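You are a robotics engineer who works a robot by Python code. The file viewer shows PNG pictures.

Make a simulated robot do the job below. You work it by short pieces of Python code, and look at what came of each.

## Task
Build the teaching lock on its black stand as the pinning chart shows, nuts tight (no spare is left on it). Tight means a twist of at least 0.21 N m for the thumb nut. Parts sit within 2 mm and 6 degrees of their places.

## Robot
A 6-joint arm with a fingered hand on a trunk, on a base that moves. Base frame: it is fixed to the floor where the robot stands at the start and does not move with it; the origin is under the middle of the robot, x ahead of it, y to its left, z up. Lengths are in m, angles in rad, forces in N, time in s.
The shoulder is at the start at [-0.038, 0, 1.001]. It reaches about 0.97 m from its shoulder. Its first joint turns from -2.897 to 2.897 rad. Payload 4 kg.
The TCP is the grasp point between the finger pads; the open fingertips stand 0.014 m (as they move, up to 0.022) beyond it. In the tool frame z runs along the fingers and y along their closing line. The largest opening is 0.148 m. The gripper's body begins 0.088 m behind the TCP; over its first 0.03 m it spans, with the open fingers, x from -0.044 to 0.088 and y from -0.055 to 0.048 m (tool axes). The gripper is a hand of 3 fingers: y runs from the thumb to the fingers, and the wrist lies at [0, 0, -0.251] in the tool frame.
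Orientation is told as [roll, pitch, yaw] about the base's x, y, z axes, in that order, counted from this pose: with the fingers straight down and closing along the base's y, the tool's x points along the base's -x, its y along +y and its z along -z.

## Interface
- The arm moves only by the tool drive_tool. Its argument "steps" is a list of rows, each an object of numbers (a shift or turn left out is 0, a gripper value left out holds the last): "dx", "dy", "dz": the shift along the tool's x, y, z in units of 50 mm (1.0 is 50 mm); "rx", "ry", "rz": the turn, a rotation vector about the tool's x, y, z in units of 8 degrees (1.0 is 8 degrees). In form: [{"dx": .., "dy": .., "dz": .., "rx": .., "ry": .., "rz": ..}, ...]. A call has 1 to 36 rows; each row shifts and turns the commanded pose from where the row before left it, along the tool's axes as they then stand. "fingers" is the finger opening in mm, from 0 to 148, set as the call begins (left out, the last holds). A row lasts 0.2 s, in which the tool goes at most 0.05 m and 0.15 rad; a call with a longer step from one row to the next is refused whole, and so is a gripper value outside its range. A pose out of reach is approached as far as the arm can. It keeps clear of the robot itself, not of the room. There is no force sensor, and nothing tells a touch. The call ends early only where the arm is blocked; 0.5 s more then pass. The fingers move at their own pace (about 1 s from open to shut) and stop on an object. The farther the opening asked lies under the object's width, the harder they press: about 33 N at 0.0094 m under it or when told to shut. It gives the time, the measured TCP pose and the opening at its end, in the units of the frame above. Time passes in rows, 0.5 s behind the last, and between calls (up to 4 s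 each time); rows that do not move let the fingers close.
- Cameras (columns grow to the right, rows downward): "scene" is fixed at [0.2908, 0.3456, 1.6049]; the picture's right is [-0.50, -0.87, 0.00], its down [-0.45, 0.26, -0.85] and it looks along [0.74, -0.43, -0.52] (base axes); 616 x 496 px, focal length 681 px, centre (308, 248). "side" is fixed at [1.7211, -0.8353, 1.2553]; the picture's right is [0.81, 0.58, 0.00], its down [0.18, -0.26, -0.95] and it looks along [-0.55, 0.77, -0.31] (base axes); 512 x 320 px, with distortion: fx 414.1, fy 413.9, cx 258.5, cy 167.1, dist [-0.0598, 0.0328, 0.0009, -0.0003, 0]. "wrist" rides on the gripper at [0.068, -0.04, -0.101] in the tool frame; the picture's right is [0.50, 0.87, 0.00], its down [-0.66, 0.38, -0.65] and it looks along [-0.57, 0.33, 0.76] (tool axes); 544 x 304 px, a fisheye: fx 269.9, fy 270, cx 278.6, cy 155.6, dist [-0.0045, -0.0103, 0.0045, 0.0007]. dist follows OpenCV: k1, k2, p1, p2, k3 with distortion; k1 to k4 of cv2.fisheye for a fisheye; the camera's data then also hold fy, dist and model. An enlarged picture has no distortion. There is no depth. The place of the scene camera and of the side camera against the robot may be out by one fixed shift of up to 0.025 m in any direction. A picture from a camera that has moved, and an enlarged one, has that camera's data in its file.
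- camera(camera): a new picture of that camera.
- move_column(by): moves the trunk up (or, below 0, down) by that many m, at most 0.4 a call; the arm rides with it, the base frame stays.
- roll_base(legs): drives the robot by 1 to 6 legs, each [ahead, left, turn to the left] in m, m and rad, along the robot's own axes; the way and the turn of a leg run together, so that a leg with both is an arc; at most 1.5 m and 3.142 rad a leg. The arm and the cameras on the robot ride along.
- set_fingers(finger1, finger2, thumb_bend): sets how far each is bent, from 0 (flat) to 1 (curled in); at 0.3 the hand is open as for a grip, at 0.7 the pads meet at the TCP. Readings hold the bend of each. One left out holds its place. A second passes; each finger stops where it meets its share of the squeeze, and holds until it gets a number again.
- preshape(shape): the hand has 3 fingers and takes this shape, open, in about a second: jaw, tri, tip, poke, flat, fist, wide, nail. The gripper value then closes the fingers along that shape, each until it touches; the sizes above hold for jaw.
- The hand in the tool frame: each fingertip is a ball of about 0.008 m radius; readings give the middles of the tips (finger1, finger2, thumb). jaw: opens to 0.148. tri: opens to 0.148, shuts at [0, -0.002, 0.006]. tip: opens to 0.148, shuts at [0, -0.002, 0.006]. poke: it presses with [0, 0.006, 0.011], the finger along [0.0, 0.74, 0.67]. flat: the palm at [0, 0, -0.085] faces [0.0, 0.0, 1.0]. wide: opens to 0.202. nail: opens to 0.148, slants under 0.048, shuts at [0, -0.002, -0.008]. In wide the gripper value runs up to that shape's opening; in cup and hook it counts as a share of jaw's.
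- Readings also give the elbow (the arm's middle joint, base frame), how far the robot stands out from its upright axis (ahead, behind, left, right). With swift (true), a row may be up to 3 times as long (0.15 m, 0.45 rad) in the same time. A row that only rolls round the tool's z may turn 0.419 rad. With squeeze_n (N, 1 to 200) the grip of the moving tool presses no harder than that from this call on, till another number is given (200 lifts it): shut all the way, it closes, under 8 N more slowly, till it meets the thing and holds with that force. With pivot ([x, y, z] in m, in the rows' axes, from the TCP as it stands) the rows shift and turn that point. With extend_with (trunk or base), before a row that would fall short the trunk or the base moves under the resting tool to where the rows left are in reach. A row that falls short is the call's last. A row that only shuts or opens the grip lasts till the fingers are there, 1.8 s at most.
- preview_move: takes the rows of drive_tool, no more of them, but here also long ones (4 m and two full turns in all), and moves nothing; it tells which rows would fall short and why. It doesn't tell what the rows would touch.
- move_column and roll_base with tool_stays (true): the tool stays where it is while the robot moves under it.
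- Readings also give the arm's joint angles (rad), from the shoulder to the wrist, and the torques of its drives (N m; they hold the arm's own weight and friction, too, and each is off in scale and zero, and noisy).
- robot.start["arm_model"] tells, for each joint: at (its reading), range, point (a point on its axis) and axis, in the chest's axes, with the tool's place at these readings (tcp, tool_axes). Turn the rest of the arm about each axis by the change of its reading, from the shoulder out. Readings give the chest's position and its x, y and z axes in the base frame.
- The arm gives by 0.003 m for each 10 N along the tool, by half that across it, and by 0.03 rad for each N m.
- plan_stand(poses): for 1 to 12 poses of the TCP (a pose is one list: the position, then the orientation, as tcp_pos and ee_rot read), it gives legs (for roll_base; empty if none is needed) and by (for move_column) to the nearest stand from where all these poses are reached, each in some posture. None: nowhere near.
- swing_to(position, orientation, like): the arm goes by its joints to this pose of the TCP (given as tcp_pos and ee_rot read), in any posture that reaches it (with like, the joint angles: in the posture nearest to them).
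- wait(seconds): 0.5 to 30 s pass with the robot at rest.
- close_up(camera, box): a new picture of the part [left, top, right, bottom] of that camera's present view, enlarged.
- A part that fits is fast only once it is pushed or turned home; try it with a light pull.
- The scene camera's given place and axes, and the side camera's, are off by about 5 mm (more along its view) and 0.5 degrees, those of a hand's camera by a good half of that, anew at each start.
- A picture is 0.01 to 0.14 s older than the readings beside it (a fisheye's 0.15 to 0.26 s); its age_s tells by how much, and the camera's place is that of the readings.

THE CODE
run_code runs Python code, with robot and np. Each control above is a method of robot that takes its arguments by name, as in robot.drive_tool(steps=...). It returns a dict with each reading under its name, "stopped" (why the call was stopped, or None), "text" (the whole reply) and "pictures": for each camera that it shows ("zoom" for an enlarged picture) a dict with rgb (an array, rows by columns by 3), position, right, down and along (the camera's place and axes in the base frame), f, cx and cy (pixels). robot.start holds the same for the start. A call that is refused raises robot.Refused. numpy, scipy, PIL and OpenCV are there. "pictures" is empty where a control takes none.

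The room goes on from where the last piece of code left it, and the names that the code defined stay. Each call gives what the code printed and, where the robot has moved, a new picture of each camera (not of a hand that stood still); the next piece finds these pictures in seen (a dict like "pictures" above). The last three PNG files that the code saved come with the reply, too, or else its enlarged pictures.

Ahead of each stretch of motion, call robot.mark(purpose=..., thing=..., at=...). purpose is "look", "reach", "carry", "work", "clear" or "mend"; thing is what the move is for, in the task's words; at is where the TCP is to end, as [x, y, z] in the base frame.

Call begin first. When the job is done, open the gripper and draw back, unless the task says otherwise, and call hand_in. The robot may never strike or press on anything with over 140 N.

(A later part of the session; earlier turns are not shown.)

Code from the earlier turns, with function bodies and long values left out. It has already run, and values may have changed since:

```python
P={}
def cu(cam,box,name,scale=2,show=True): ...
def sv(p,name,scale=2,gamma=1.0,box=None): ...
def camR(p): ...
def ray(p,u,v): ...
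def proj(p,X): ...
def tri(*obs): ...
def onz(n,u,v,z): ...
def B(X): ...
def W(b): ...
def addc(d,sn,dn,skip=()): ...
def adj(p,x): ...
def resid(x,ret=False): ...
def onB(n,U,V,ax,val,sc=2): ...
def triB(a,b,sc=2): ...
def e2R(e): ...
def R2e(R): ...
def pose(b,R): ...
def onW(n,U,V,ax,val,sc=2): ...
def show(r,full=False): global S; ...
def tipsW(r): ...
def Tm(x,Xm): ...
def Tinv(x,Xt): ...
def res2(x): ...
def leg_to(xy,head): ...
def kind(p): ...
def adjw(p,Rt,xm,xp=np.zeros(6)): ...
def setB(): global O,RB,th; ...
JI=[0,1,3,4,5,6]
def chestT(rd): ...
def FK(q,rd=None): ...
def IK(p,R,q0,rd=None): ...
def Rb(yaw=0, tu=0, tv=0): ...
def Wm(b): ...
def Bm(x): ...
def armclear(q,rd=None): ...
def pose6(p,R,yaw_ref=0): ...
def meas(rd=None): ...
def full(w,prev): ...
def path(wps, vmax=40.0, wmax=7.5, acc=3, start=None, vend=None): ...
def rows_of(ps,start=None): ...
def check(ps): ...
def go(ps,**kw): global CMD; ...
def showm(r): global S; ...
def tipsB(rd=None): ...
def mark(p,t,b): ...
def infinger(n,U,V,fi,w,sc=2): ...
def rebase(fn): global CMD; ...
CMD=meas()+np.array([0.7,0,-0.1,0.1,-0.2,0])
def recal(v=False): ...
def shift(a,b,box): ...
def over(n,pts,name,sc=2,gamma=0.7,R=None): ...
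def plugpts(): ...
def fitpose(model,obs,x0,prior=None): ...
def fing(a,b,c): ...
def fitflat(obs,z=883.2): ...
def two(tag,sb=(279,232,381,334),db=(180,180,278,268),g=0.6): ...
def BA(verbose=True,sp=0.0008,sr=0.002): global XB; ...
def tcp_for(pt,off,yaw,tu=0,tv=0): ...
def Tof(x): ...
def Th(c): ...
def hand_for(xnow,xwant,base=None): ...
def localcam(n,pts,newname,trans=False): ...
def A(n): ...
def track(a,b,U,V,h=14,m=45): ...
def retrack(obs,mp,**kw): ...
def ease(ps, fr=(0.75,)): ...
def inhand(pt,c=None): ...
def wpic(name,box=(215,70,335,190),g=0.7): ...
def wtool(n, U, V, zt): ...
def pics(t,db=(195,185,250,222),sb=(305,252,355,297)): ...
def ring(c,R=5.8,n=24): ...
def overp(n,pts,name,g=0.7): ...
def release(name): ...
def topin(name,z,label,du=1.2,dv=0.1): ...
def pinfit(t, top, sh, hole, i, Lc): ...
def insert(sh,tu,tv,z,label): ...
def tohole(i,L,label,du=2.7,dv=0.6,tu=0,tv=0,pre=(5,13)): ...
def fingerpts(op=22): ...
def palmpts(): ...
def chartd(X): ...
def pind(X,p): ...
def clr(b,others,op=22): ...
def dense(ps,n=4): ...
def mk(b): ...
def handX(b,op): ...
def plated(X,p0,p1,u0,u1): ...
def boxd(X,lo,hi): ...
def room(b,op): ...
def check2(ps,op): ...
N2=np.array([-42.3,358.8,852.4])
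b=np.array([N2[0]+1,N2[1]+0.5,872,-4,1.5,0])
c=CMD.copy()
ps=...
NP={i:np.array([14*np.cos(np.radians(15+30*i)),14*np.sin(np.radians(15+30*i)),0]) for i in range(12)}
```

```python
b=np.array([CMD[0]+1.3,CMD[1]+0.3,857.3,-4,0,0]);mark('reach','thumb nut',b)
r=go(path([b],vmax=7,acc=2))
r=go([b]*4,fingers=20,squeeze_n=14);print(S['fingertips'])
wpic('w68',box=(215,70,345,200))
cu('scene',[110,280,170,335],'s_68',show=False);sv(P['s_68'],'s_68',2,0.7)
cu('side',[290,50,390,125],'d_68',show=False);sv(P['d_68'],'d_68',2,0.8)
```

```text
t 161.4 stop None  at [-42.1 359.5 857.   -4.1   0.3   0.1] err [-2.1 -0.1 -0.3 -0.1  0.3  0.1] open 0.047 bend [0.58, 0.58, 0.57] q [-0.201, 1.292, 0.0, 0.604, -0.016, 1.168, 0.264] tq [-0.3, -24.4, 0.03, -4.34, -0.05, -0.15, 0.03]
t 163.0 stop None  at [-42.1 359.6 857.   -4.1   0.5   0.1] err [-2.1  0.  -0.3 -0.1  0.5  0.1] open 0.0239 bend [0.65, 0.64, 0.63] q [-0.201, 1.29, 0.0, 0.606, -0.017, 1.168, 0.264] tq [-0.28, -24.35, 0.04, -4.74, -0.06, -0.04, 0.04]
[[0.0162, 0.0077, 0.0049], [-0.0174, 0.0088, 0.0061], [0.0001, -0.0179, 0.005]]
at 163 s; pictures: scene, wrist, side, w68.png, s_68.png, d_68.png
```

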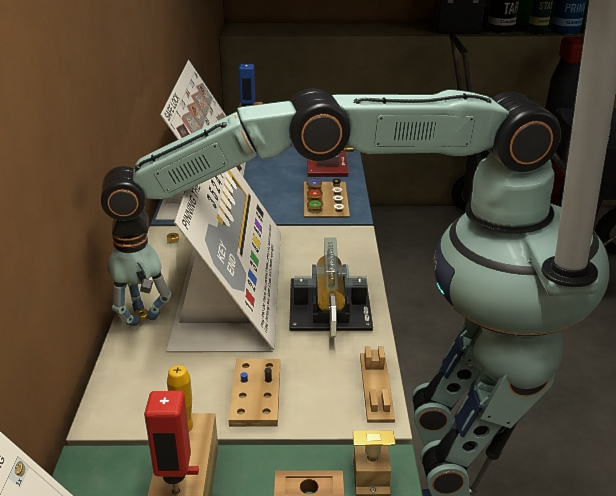

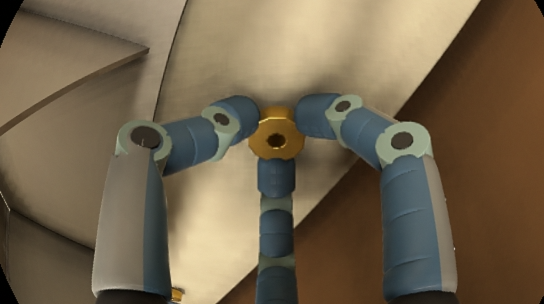

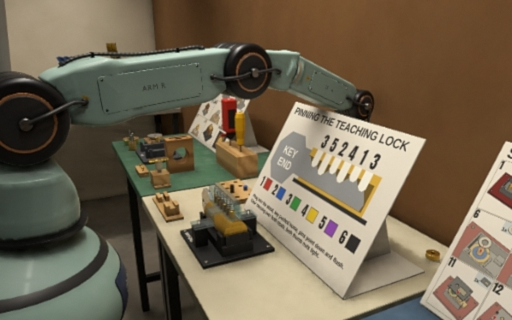

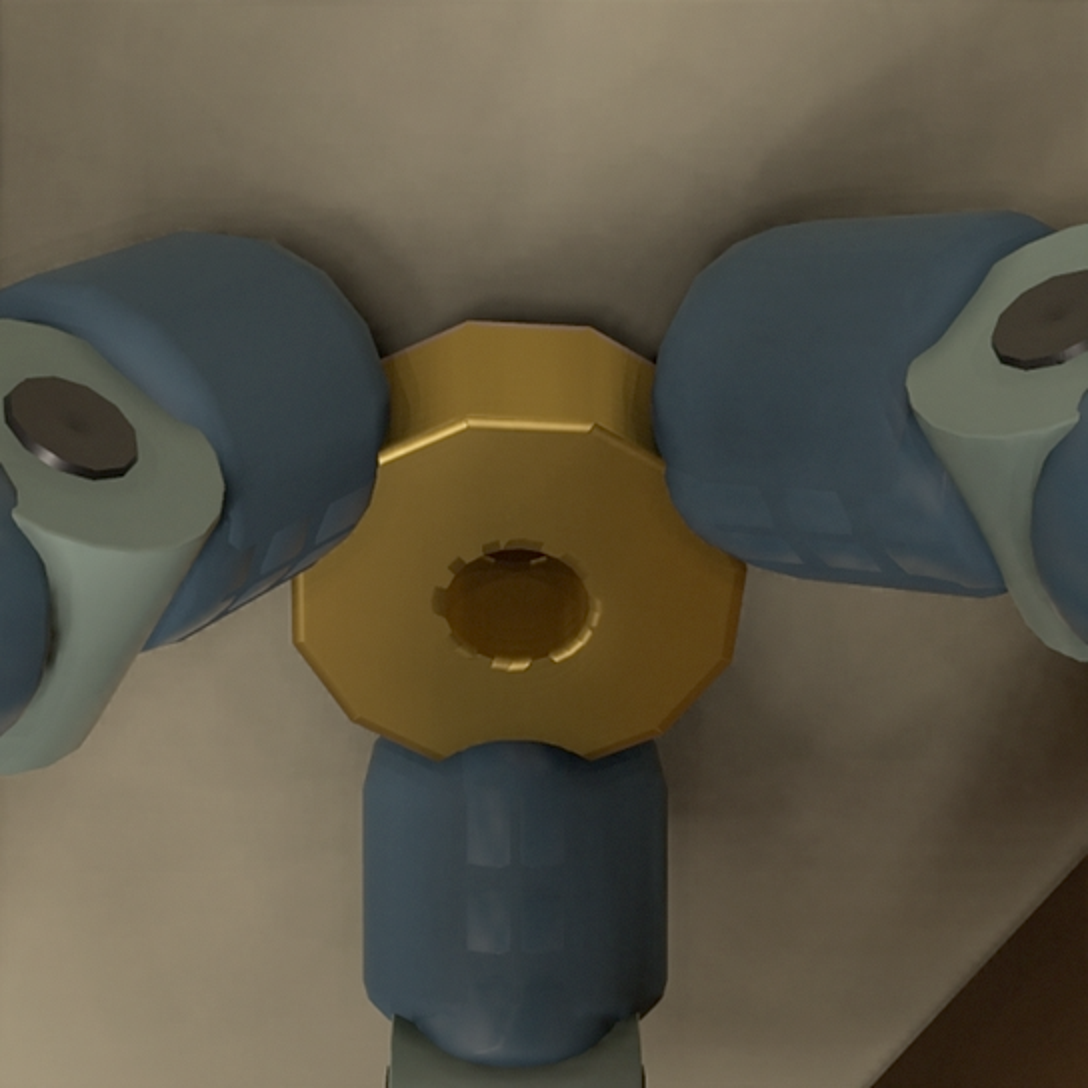

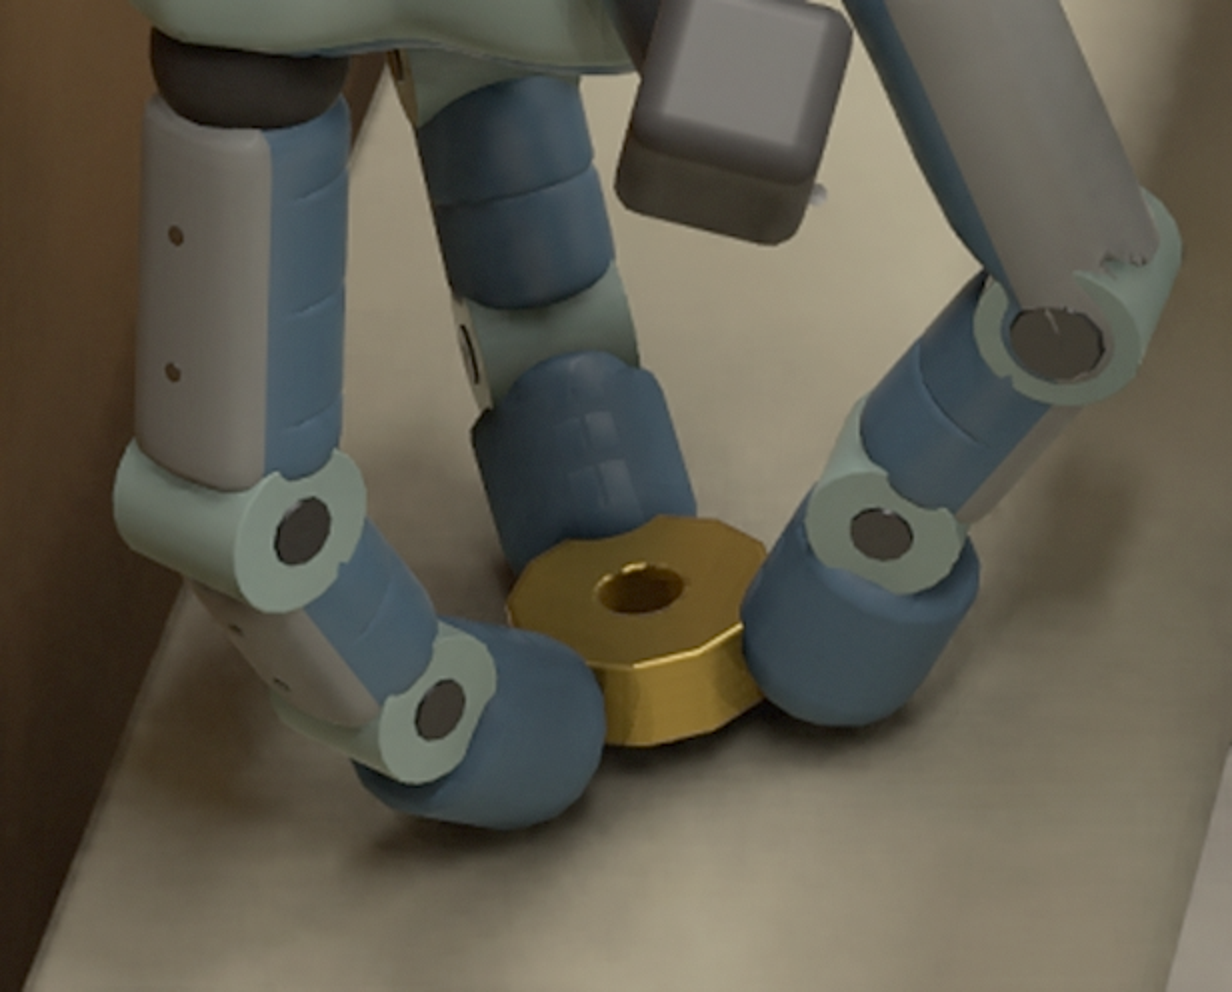

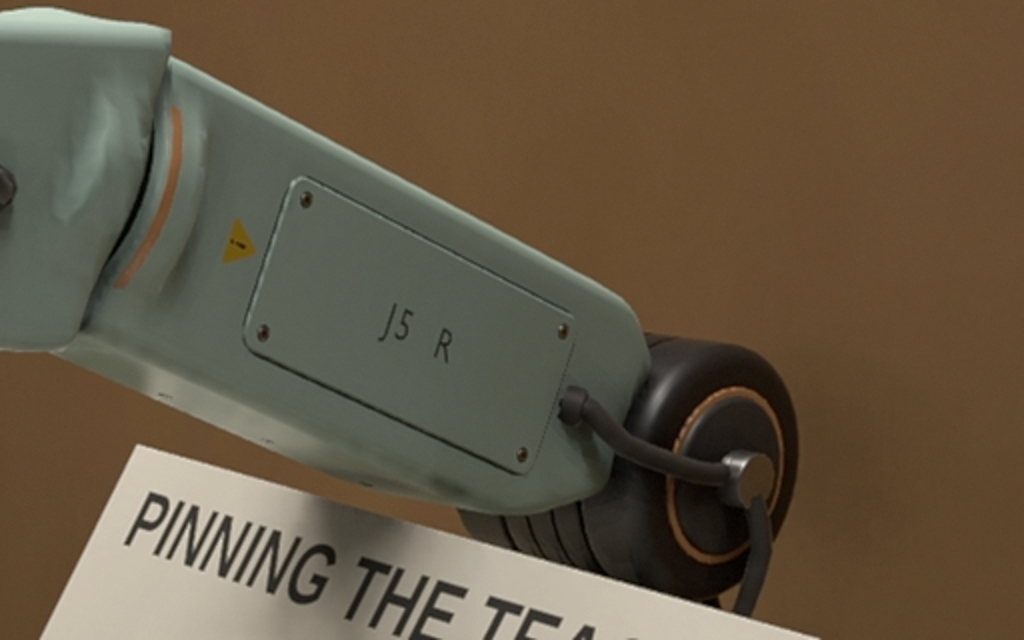

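```python
b=CMD+[0,0,12,0,0,0];mark('carry','thumb nut',b)
r=go(ease(path([b],vmax=7,acc=2)));print(S['fingertips'])
wpic('w69',box=(215,70,345,200))
cu('scene',[110,280,170,335],'s_69',show=False);sv(P['s_69'],'s_69',2,0.7)
```

```text
t 164.1 stop None  at [-41.8 359.  867.9  -4.1  -0.1   0. ] err [-1.8 -0.6 -1.4 -0.1 -0.1  0. ] open 0.0239 bend [0.65, 0.64, 0.63] q [-0.201, 1.281, 0.0, 0.588, -0.014, 1.201, 0.262] tq [-0.16, -24.04, -0.27, -5.07, -0.03, 0.04, 0.05]
[[0.0162, 0.0077, 0.0049], [-0.0174, 0.0088, 0.0061], [0.0001, -0.0179, 0.005]]
at 164 s; pictures: scene, wrist, side, w69.png, s_69.png
```

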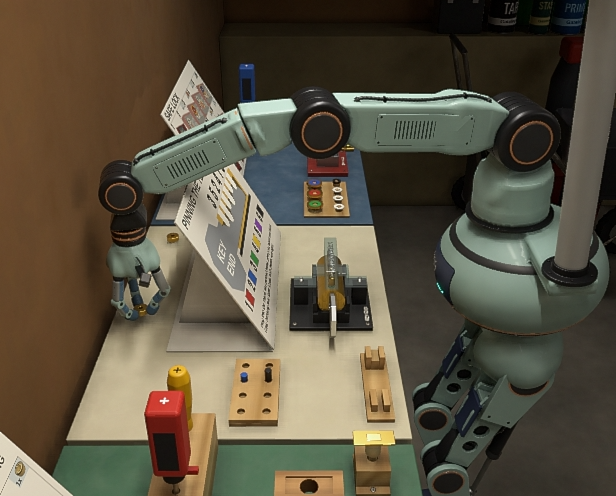

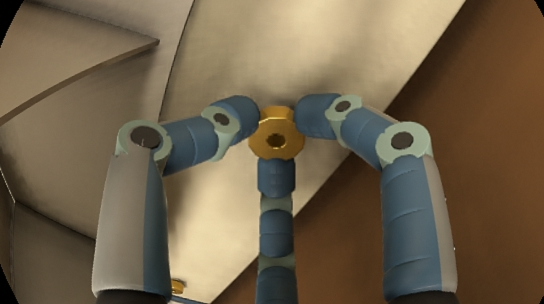

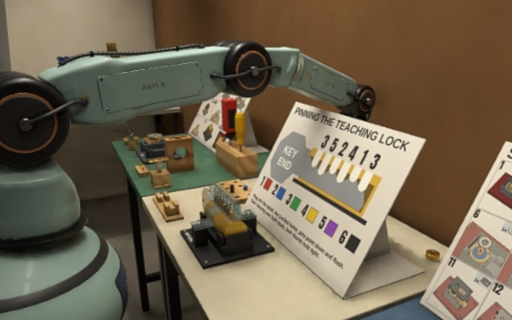

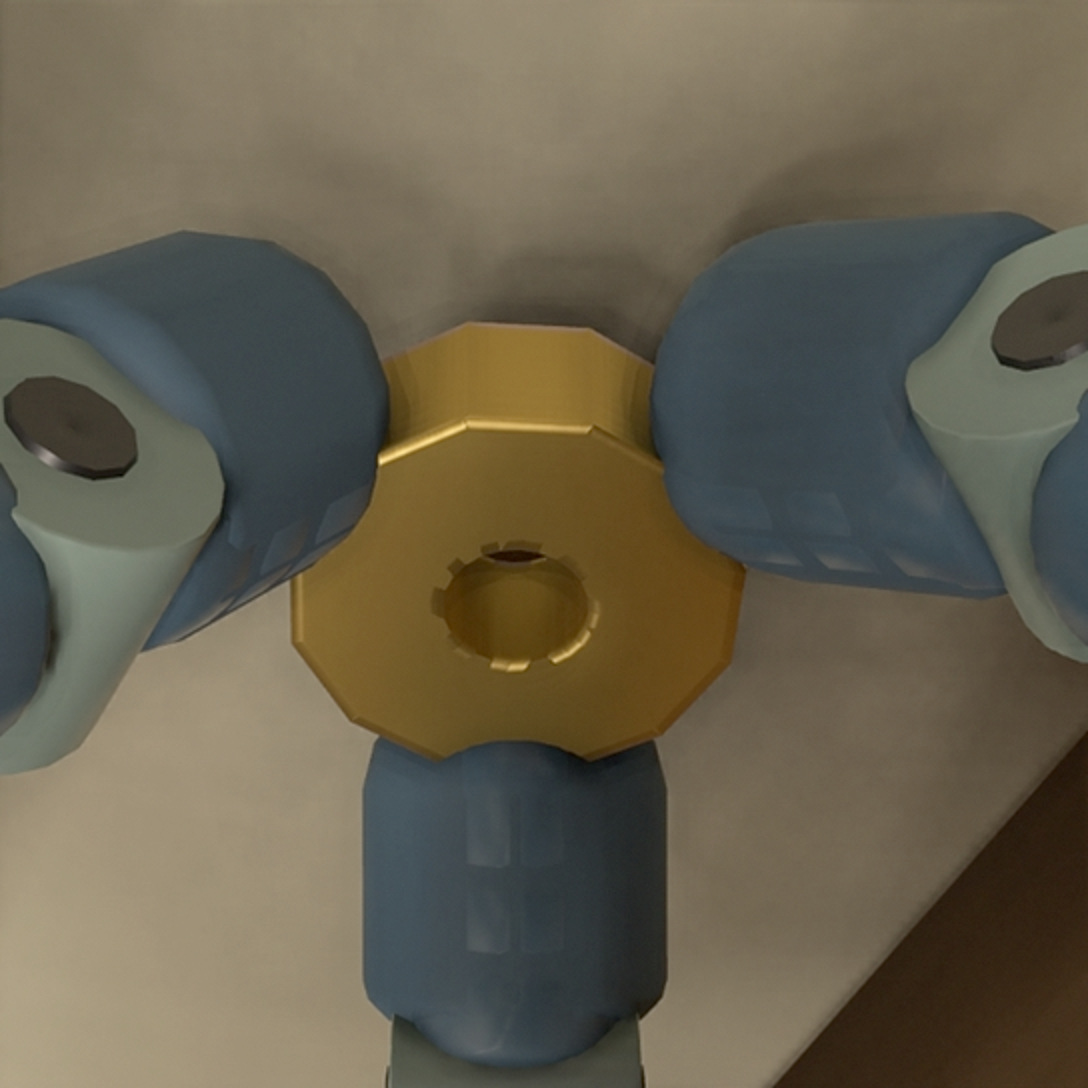

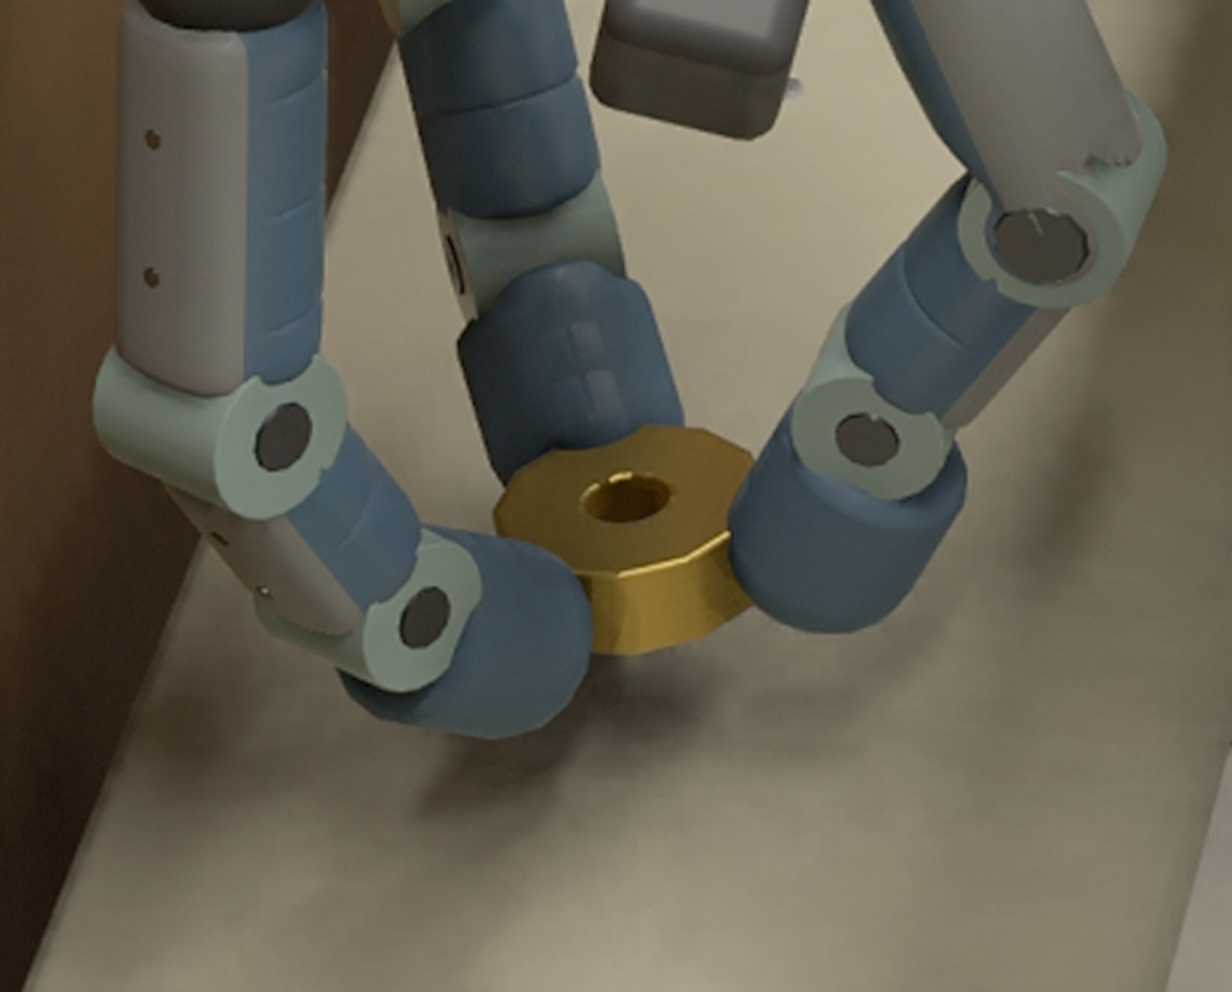

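```python
for z in (921,915):
    for yaw in (-14,-10,-7,0,7,10,14): print(z,yaw,room([0.1,-55.8,z,yaw,0,0],24))
c=CMD.copy();b=np.array([0.1+1.6,-55.8+0.8,927,7,0,0])
ps=ease(path([[-40.5,360,930,-4,1,0],[-40,360,1005,-4,2.5,0],[-39,349,1105,-3,6,0],[-34,295,1153,-2,7,0],[-24,190,1149,0,4,0],[-8,50,1075,4,0,0],[0,-45,995,7,0,0],[b[0],b[1]-1,955,7,0,0],b],vmax=42))
check2(ps,24)
```

```text
921 -14 {'chart': 147.3, 'brace': 248.1, 'wall': 433.9, 'body': -2.3, 'strap': -3.9}
921 -10 {'chart': 148.3, 'brace': 247.9, 'wall': 433.8, 'body': 0.2, 'strap': -2.1}
921 -7 {'chart': 149.2, 'brace': 248.0, 'wall': 433.9, 'body': 2.2, 'strap': -0.8}
921 0 {'chart': 151.2, 'brace': 247.9, 'wall': 433.8, 'body': 7.3, 'strap': 2.4}
921 7 {'chart': 149.2, 'brace': 248.0, 'wall': 433.9, 'body': 2.2, 'strap': -0.8}
921 10 {'chart': 148.3, 'brace': 247.9, 'wall': 433.8, 'body': 0.2, 'strap': -2.1}
921 14 {'chart': 147.3, 'brace': 248.1, 'wall': 433.9, 'body': -2.3, 'strap': -3.9}
915 -14 {'chart': 144.6, 'brace': 247.9, 'wall': 433.9, 'body': -3.2, 'strap': -4.3}
915 -10 {'chart': 145.7, 'brace': 247.8, 'wall': 433.8, 'body': -0.5, 'strap': -2.3}
915 -7 {'chart': 146.5, 'brace': 247.9, 'wall': 433.9, 'body': 1.6, 'strap': -0.9}
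915 0 {'chart': 148.5, 'brace': 247.8, 'wall': 433.8, 'body': 6.9, 'strap': 2.4}
915 7 {'chart': 146.5, 'brace': 247.9, 'wall': 433.9, 'body': 1.6, 'strap': -0.9}
915 10 {'chart': 145.7, 'brace': 247.8, 'wall': 433.8, 'body': -0.5, 'strap': -2.3}
915 14 {'chart': 144.6, 'brace': 247.9, 'wall': 433.9, 'body': -3.2, 'strap': -4.3}
[-40.2 359.7 882.9  -4.    0.2   0. ] [-0.2   1.26  0.6  -0.02  1.21  0.26]  66 {'chart': 84.8, 'brace': 32.5, 'wall': 18.7, 'body': 284.7, 'strap': 265.1}
[-40.4 359.9 910.1  -4.    0.7   0. ] [-0.2   1.2   0.63 -0.02  1.22  0.26]  89 {'chart': 70.6, 'brace': 39.0, 'wall': 19.2, 'body': 284.6, 'strap': 266.4}
[-40.4 360.  950.9  -4.    1.4   0. ] [-0.2   1.13  0.66 -0.02  1.25  0.26]  124 {'chart': 57.8, 'brace': 48.5, 'wall': 20.3, 'body': 286.0, 'strap': 272.7}
[-40.1 360.  991.7  -4.    2.2   0. ] [-0.2   1.07  0.67 -0.02  1.29  0.26]  158 {'chart': 42.6, 'brace': 58.4, 'wall': 21.6, 'body': 292.5, 'strap': 284.2}
[ -39.8  359.1 1032.4   -3.9    3.4    0. ] [-0.21  1.01  0.67 -0.03  1.33  0.26]  193 {'chart': 45.2, 'brace': 79.4, 'wall': 24.3, 'body': 302.8, 'strap': 299.3}
[ -39.5  355.1 1073.    -3.5    4.9    0. ] [-0.21  0.94  0.7  -0.03  1.34  0.26]  229 {'chart': 35.1, 'brace': 99.7, 'wall': 30.9, 'body': 314.3, 'strap': 315.4}
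[ -38.7  346.1 1112.6   -2.9    6.2    0. ] [-0.21  0.86  0.75 -0.04  1.36  0.25]  264 {'chart': 43.8, 'brace': 119.5, 'wall': 42.0, 'body': 325.7, 'strap': 331.2}
[ -36.3  319.5 1143.    -2.4    6.8    0. ] [-0.22  0.72  0.92 -0.04  1.31  0.25]  291 {'chart': 42.8, 'brace': 131.3, 'wall': 69.6, 'body': 322.6, 'strap': 330.0}
[ -32.7  281.2 1152.9   -1.7    6.9    0. ] [-0.23  0.58  1.14 -0.04  1.23  0.25]  299 {'chart': 27.8, 'brace': 130.6, 'wall': 107.9, 'body': 300.5, 'strap': 307.5}
[ -29.   240.6 1151.8   -1.     5.7    0. ] [-0.23  0.47  1.33 -0.04  1.17  0.25]  300 {'chart': 29.5, 'brace': 130.6, 'wall': 146.6, 'body': 268.5, 'strap': 279.0}
[ -25.   200.1 1149.7   -0.2    4.3    0. ] [-0.24  0.37  1.49 -0.04  1.13  0.24]  305 {'chart': 44.2, 'brace': 132.9, 'wall': 184.8, 'body': 238.4, 'strap': 253.0}
[ -20.7  160.3 1142.7    0.7    3.     0. ] [-0.25  0.29  1.64 -0.03  1.09  0.24]  309 {'chart': 73.3, 'brace': 139.8, 'wall': 222.5, 'body': 208.2, 'strap': 227.1}
[ -16.4  123.8 1125.2    1.8    1.7    0. ] [-0.25  0.23  1.78 -0.03  1.03  0.22]  305 {'chart': 96.1, 'brace': 146.5, 'wall': 256.9, 'body': 174.2, 'strap': 197.1}
[ -12.3   89.8 1103.     2.8    0.6    0. ] [-0.26  0.19  1.92 -0.03  0.96  0.21]  300 {'chart': 114.2, 'brace': 157.8, 'wall': 289.2, 'body': 139.7, 'strap': 167.0}
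[  -8.7   56.7 1079.5    3.8    0.     0. ] [-0.27  0.15  2.05 -0.03  0.87  0.2 ]  300 {'chart': 131.0, 'brace': 176.2, 'wall': 321.5, 'body': 107.9, 'strap': 140.3}
[  -5.6   22.6 1057.4    4.9    0.     0. ] [-0.28  0.11  2.19 -0.03  0.78  0.2 ]  308 {'chart': 149.3, 'brace': 200.1, 'wall': 355.6, 'body': 83.5, 'strap': 118.1}
[  -3.1  -10.8 1034.1    6.1    0.     0. ] [-0.3   0.08  2.31 -0.04  0.68  0.21]  320 {'chart': 166.5, 'brace': 221.7, 'wall': 389.0, 'body': 60.3, 'strap': 94.9}
[  -0.7  -39.2 1005.2    6.9    0.     0. ] [-0.32  0.09  2.42 -0.04  0.55  0.22]  330 {'chart': 176.5, 'brace': 242.1, 'wall': 417.3, 'body': 33.7, 'strap': 66.0}
[  1.5 -54.6 967.6   7.    0.    0. ] [-0.32  0.17  2.5  -0.06  0.4   0.24]  328 {'chart': 171.1, 'brace': 252.6, 'wall': 432.6, 'body': 19.5, 'strap': 29.6}
[  1.7 -55.9 940.6   7.    0.    0. ] [-0.32  0.25  2.51 -0.08  0.31  0.26]  321 {'chart': 158.8, 'brace': 249.5, 'wall': 433.9, 'body': 10.9, 'strap': 5.6}
[  1.7 -55.2 930.4   7.    0.    0. ] [-0.32  0.29  2.51 -0.09  0.27  0.27]  318 {'chart': 153.2, 'brace': 247.9, 'wall': 433.3, 'body': 5.8, 'strap': 0.3}
[  1.7 -55.  927.    7.    0.    0. ] [-0.32  0.3   2.51 -0.09  0.26  0.27]  317 {'chart': 151.3, 'brace': 247.5, 'wall': 433.1, 'body': 4.0, 'strap': -0.2}
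at 164 s; pictures: none, as the robot has not moved
```

```python
b=np.array([0.1+1.8,-55.8+0.4,927,4,0,0])
ps=ease(path([[-40.5,360,930,-4,1,0],[-40,360,1005,-4,2.5,0],[-39,349,1105,-3,6,0],[-34,295,1153,-2,7,0],[-24,190,1149,0,4,0],[-8,50,1075,2,0,0],[0,-45,995,4,0,0],[b[0],b[1]-1.5,955,4,0,0],b],vmax=42))
mark('carry','thumb nut to the front stud',b);r=go(ps);print(S['fingertips'])
def npics(t,db=(175,195,225,235),sb=(335,255,385,300),wb=(215,70,345,200)):
    wpic('w'+t,box=wb)
    cu('side',list(db),'d_'+t,show=False);sv(P['d_'+t],'d_'+t,2,0.7)
    cu('scene',list(sb),'s_'+t,show=False);sv(P['s_'+t],'s_'+t,2,0.7)
npics('70')
```

```text
t 168.8 stop None  at [ -1.  -56.  926.2   3.9  -0.2  -0.1] err [-2.9 -0.6 -0.8 -0.1 -0.2 -0.1] open 0.0239 bend [0.65, 0.64, 0.64] q [-0.325, 0.298, 0.0, 2.512, -0.094, 0.264, 0.333] tq [-0.6, -10.39, 0.08, -1.99, 0.0, -0.06, 0.08]
[[0.0152, 0.0093, 0.0052], [-0.0174, 0.0088, 0.0061], [0.0001, -0.0179, 0.005]]
at 169 s; pictures: scene, wrist, side, w70.png, d_70.png, s_70.png
```

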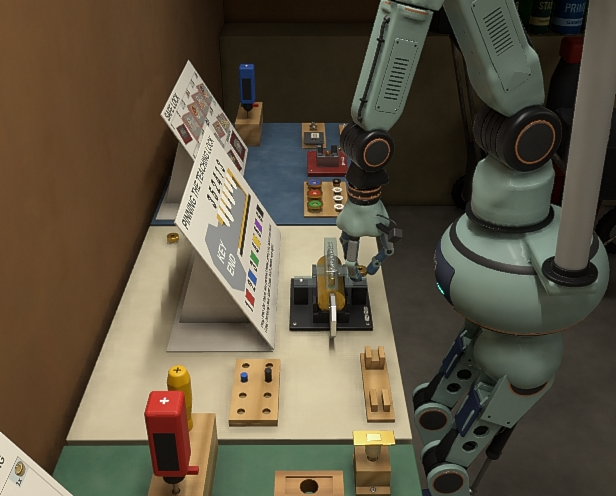

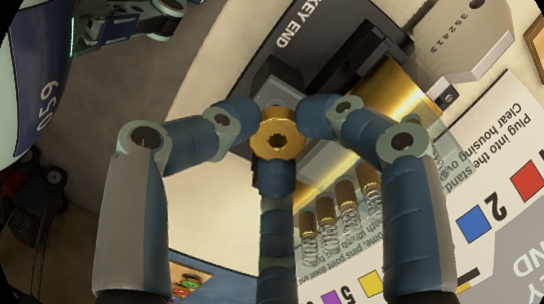

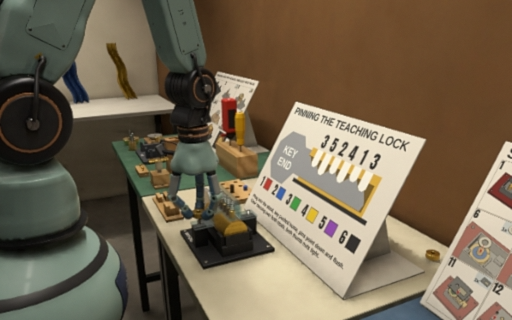

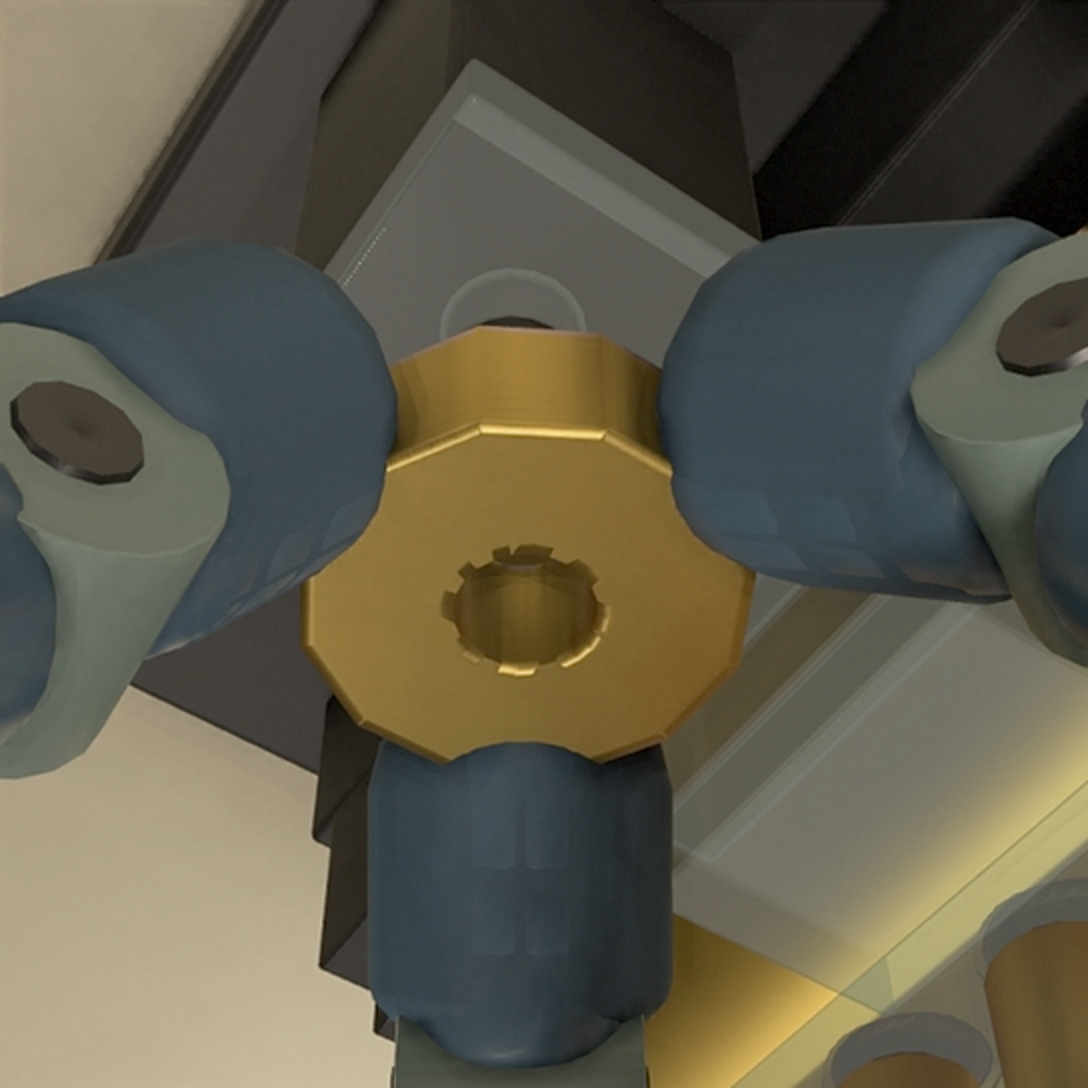

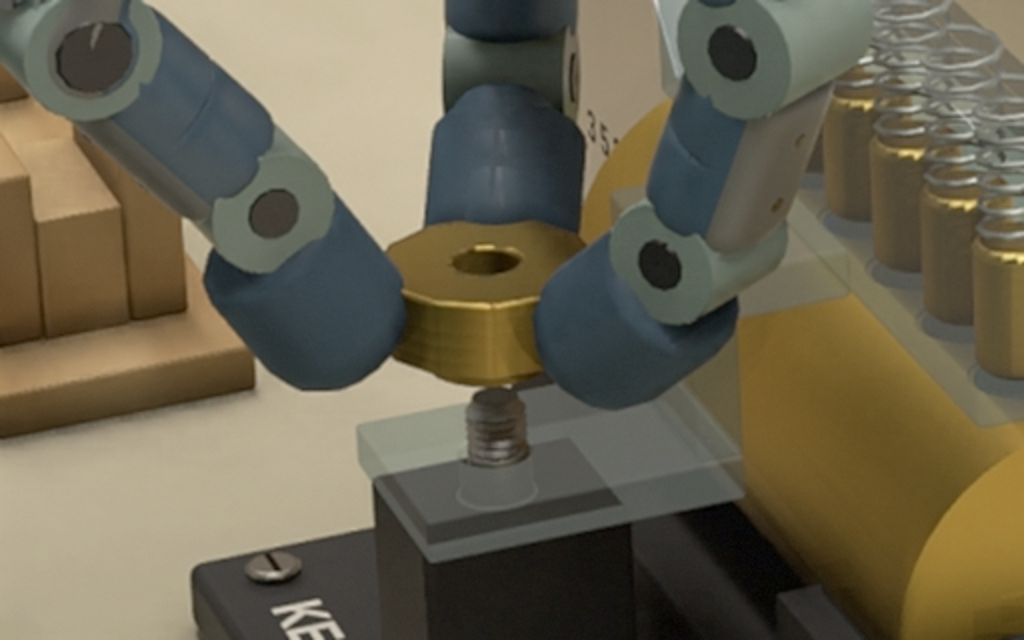

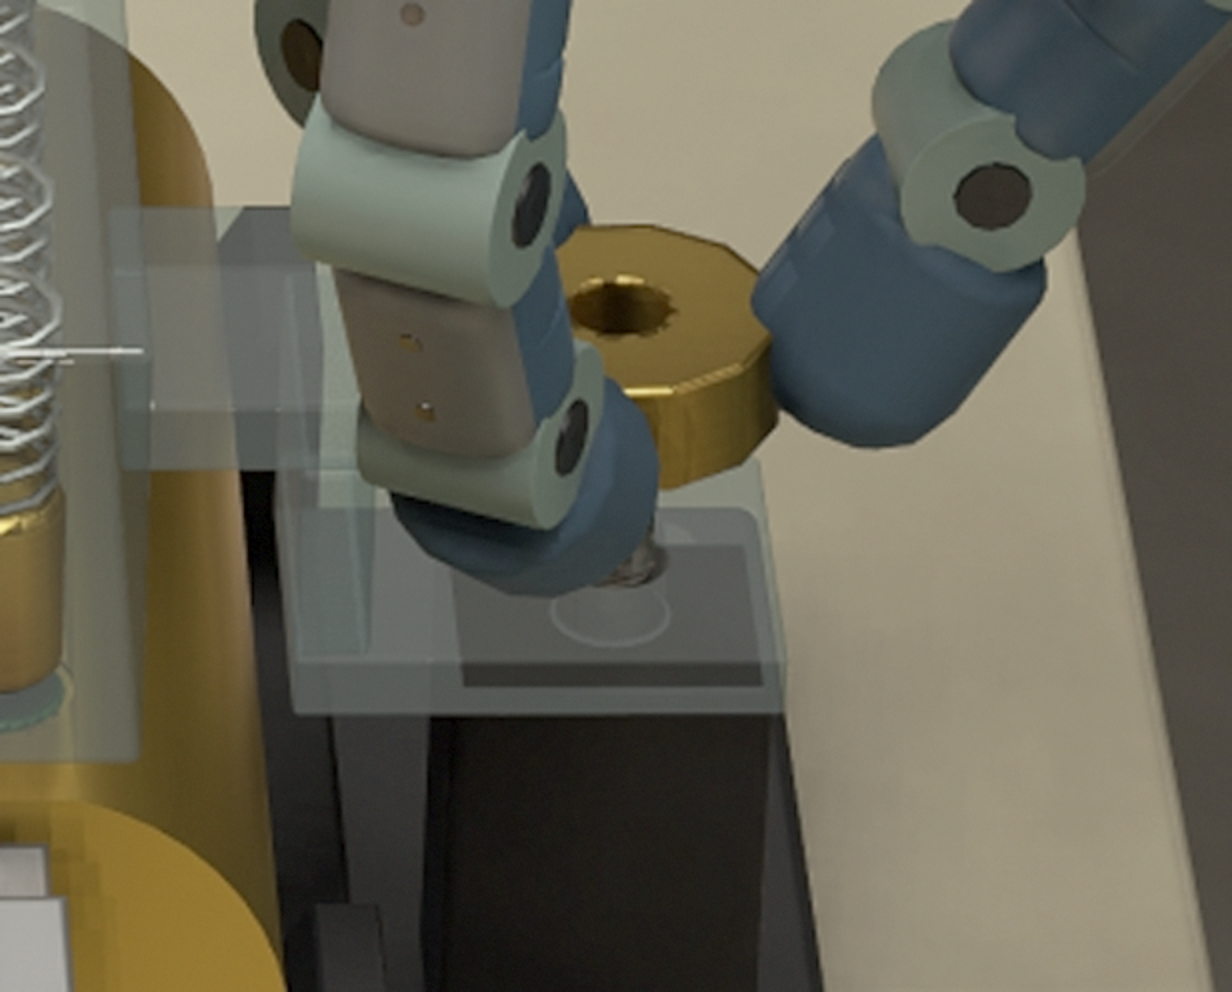

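```python
NP['c']=np.zeros(3)
for i in range(12): NP['b%d'%i]=NP[i]-[0,0,10.2]
obs=[('d_70','c',487,261),('d_70',11,490,306),('d_70',10,432,302),('d_70','b11',491,385),('s_70','c',620,307),('s_70',6,668,391),('s_70',7,735,371),('s_70',11,650,226),('s_70',10,720,245),('s_70',0,585,227),('s_70','b6',668,487),('s_70','b7',741,464),('s_70','b8',777,421)]
x70=fitpose(NP,obs,[0,-56,921,0,0,3.7])
ow=[('w70',k,U,V,4) for k,U,V in [('c',527,612),(6,607,429),(7,480,424),(4,755,572),(3,741,660),(2,668,740),(11,361,724),(10,303,643),('b6',601,333),('b7',483,325)]]
x70w=fitpose(NP,ow,[0,-56,921,0,0,3.7])
print(onB('d_70',494,398,2,904))
```

```text
pose [ -0.6 -55.6 923.3  -3.    1.4  -1.6] res [ 0.5 -0.   0.3  0.7  1.1  0.2 -0.4 -2.  -1.4  0.3 -0.4 -0.7  2.  -3.1  1.  -0.8  3.4 -0.6 -8.4  0.   0.2  2.  -0.6  1.   0.6  2.4]
pose [  0.4 -56.6 922.7  -1.3   0.5  -0.1] res [-0.  -0.5  0.2 -0.   0.  -0.5  0.1  0.6 -0.5  1.4  0.4 -0.8 -0.  -0.3  0.3  0.5 -0.  -0.2 -0.5  0.1]
[ -0.7 -55.8 904. ]
at 169 s; pictures: none, as the robot has not moved
```

```python
print(triB(('d_70',487,261),('s_70',620,307)))
obs2=[o for o in obs if not(o[0]=='s_70' and o[1] in('b6','b7','b8'))]
x70=fitpose(NP,obs2,[0,-56,921,0,0,0])
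def nutpts(x): return np.array([Wm((Tof(x)@np.r_[NP[k],1])[:3]) for k in NP])
pts=np.vstack([nutpts(x70),ring([-0.1,-55.8,904],2.8,12),ring([-0.1,-55.8,900],3.9,16)])
for n in ['d_70','s_70','w70']: overp(n,pts,'o_'+n)
```

```text
(array([ -0.6, -55.8, 923.4]), np.float64(0.05))
pose [ -0.7 -55.6 923.3  -2.    1.   -1.7] res [ 0.3 -0.1 -0.1  0.6  0.7  0.5 -0.1 -2.2 -1.2  0.8 -0.5  0.5  1.9 -1.4  1.4 -0.4  3.7  0.5 -8.  -0.3]
at 169 s; pictures: o_d_70.png, o_s_70.png, o_w70.png
```

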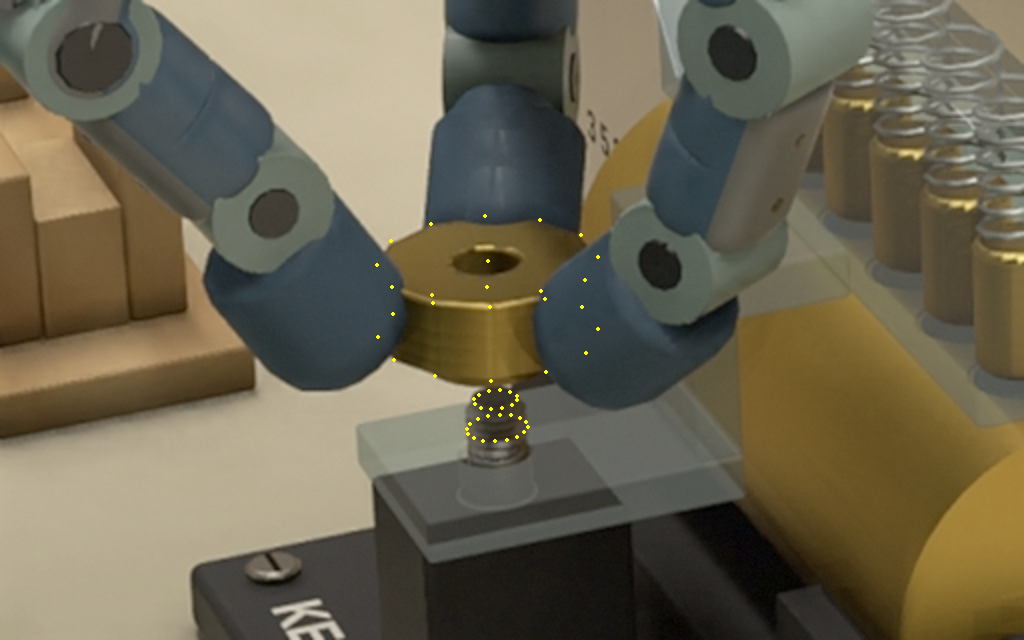

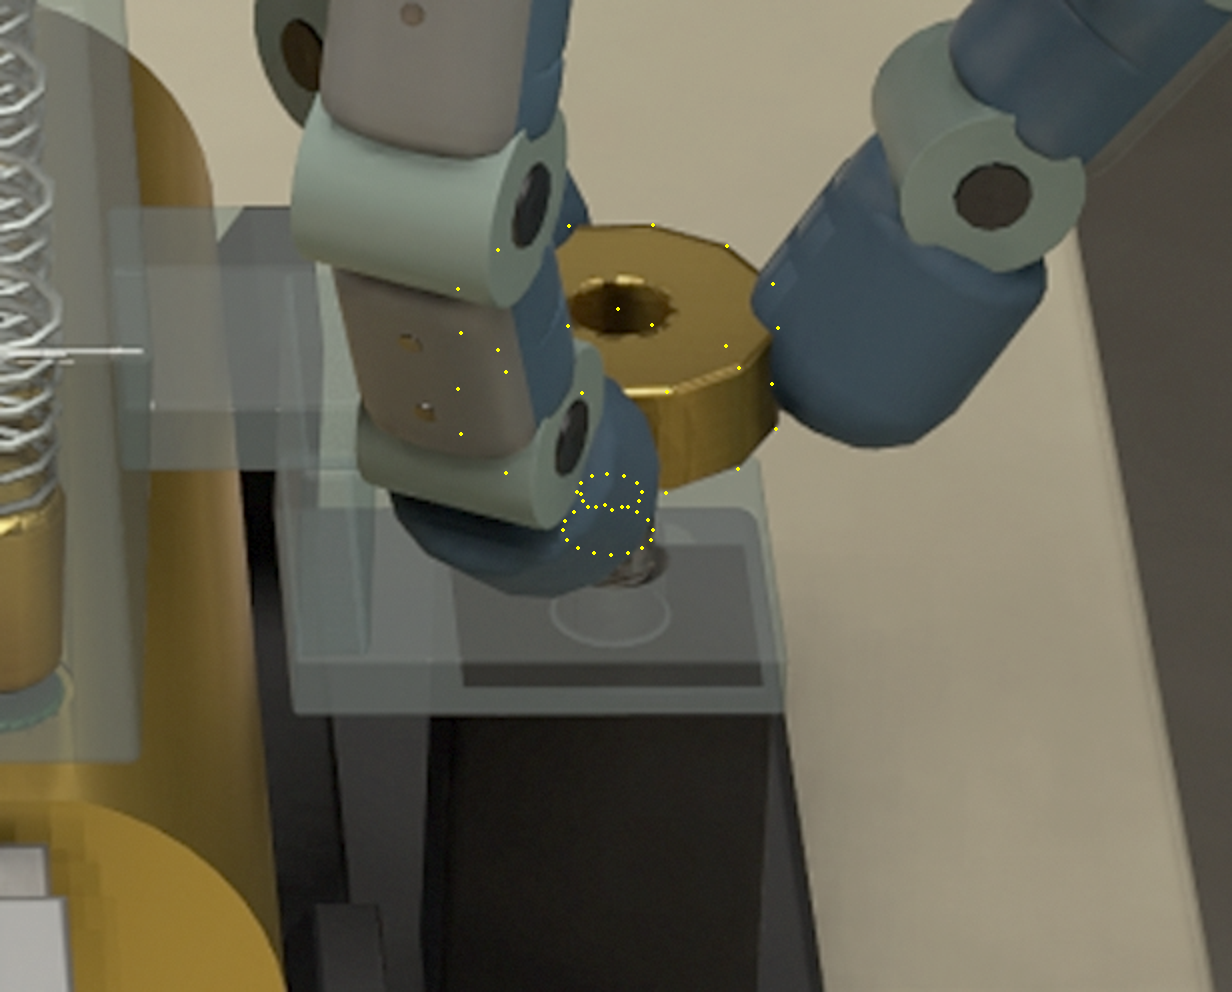

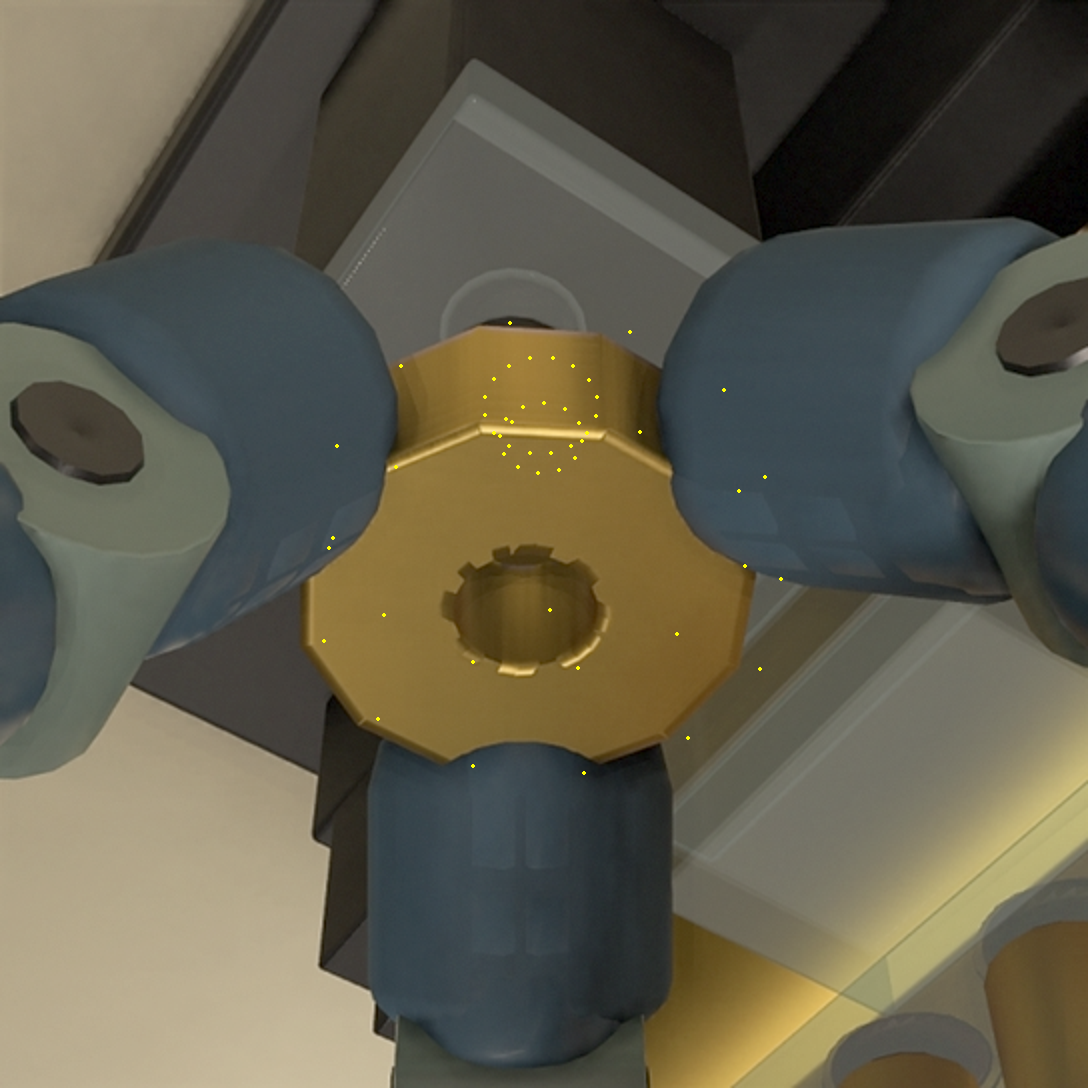

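```python
b=CMD+[0.3,-0.2,-8.7,0,1,-0.4];mark('carry','thumb nut onto the front stud',b)
ps=[CMD+(b-CMD)*np.array([1,1,f,1,1,1]) for f in (.35,.65,.85,1)]
r=go(ps);print(S['fingertips'])
npics('71')
```

```text
t 170.1 stop None  at [ -0.8 -55.9 921.    3.9   1.   -0.1] err [-3.  -0.3  2.7 -0.1 -0.   0.3] open 0.024 bend [0.65, 0.64, 0.64] q [-0.328, 0.318, 0.0, 2.525, -0.143, 0.215, 0.386] tq [-0.03, -10.23, -0.19, -1.53, 0.04, -0.27, 0.0]
[[0.0152, 0.0093, 0.0052], [-0.0167, 0.0098, 0.0056], [0.0001, -0.0179, 0.005]]
at 170 s; pictures: scene, wrist, side, w71.png, d_71.png, s_71.png
```

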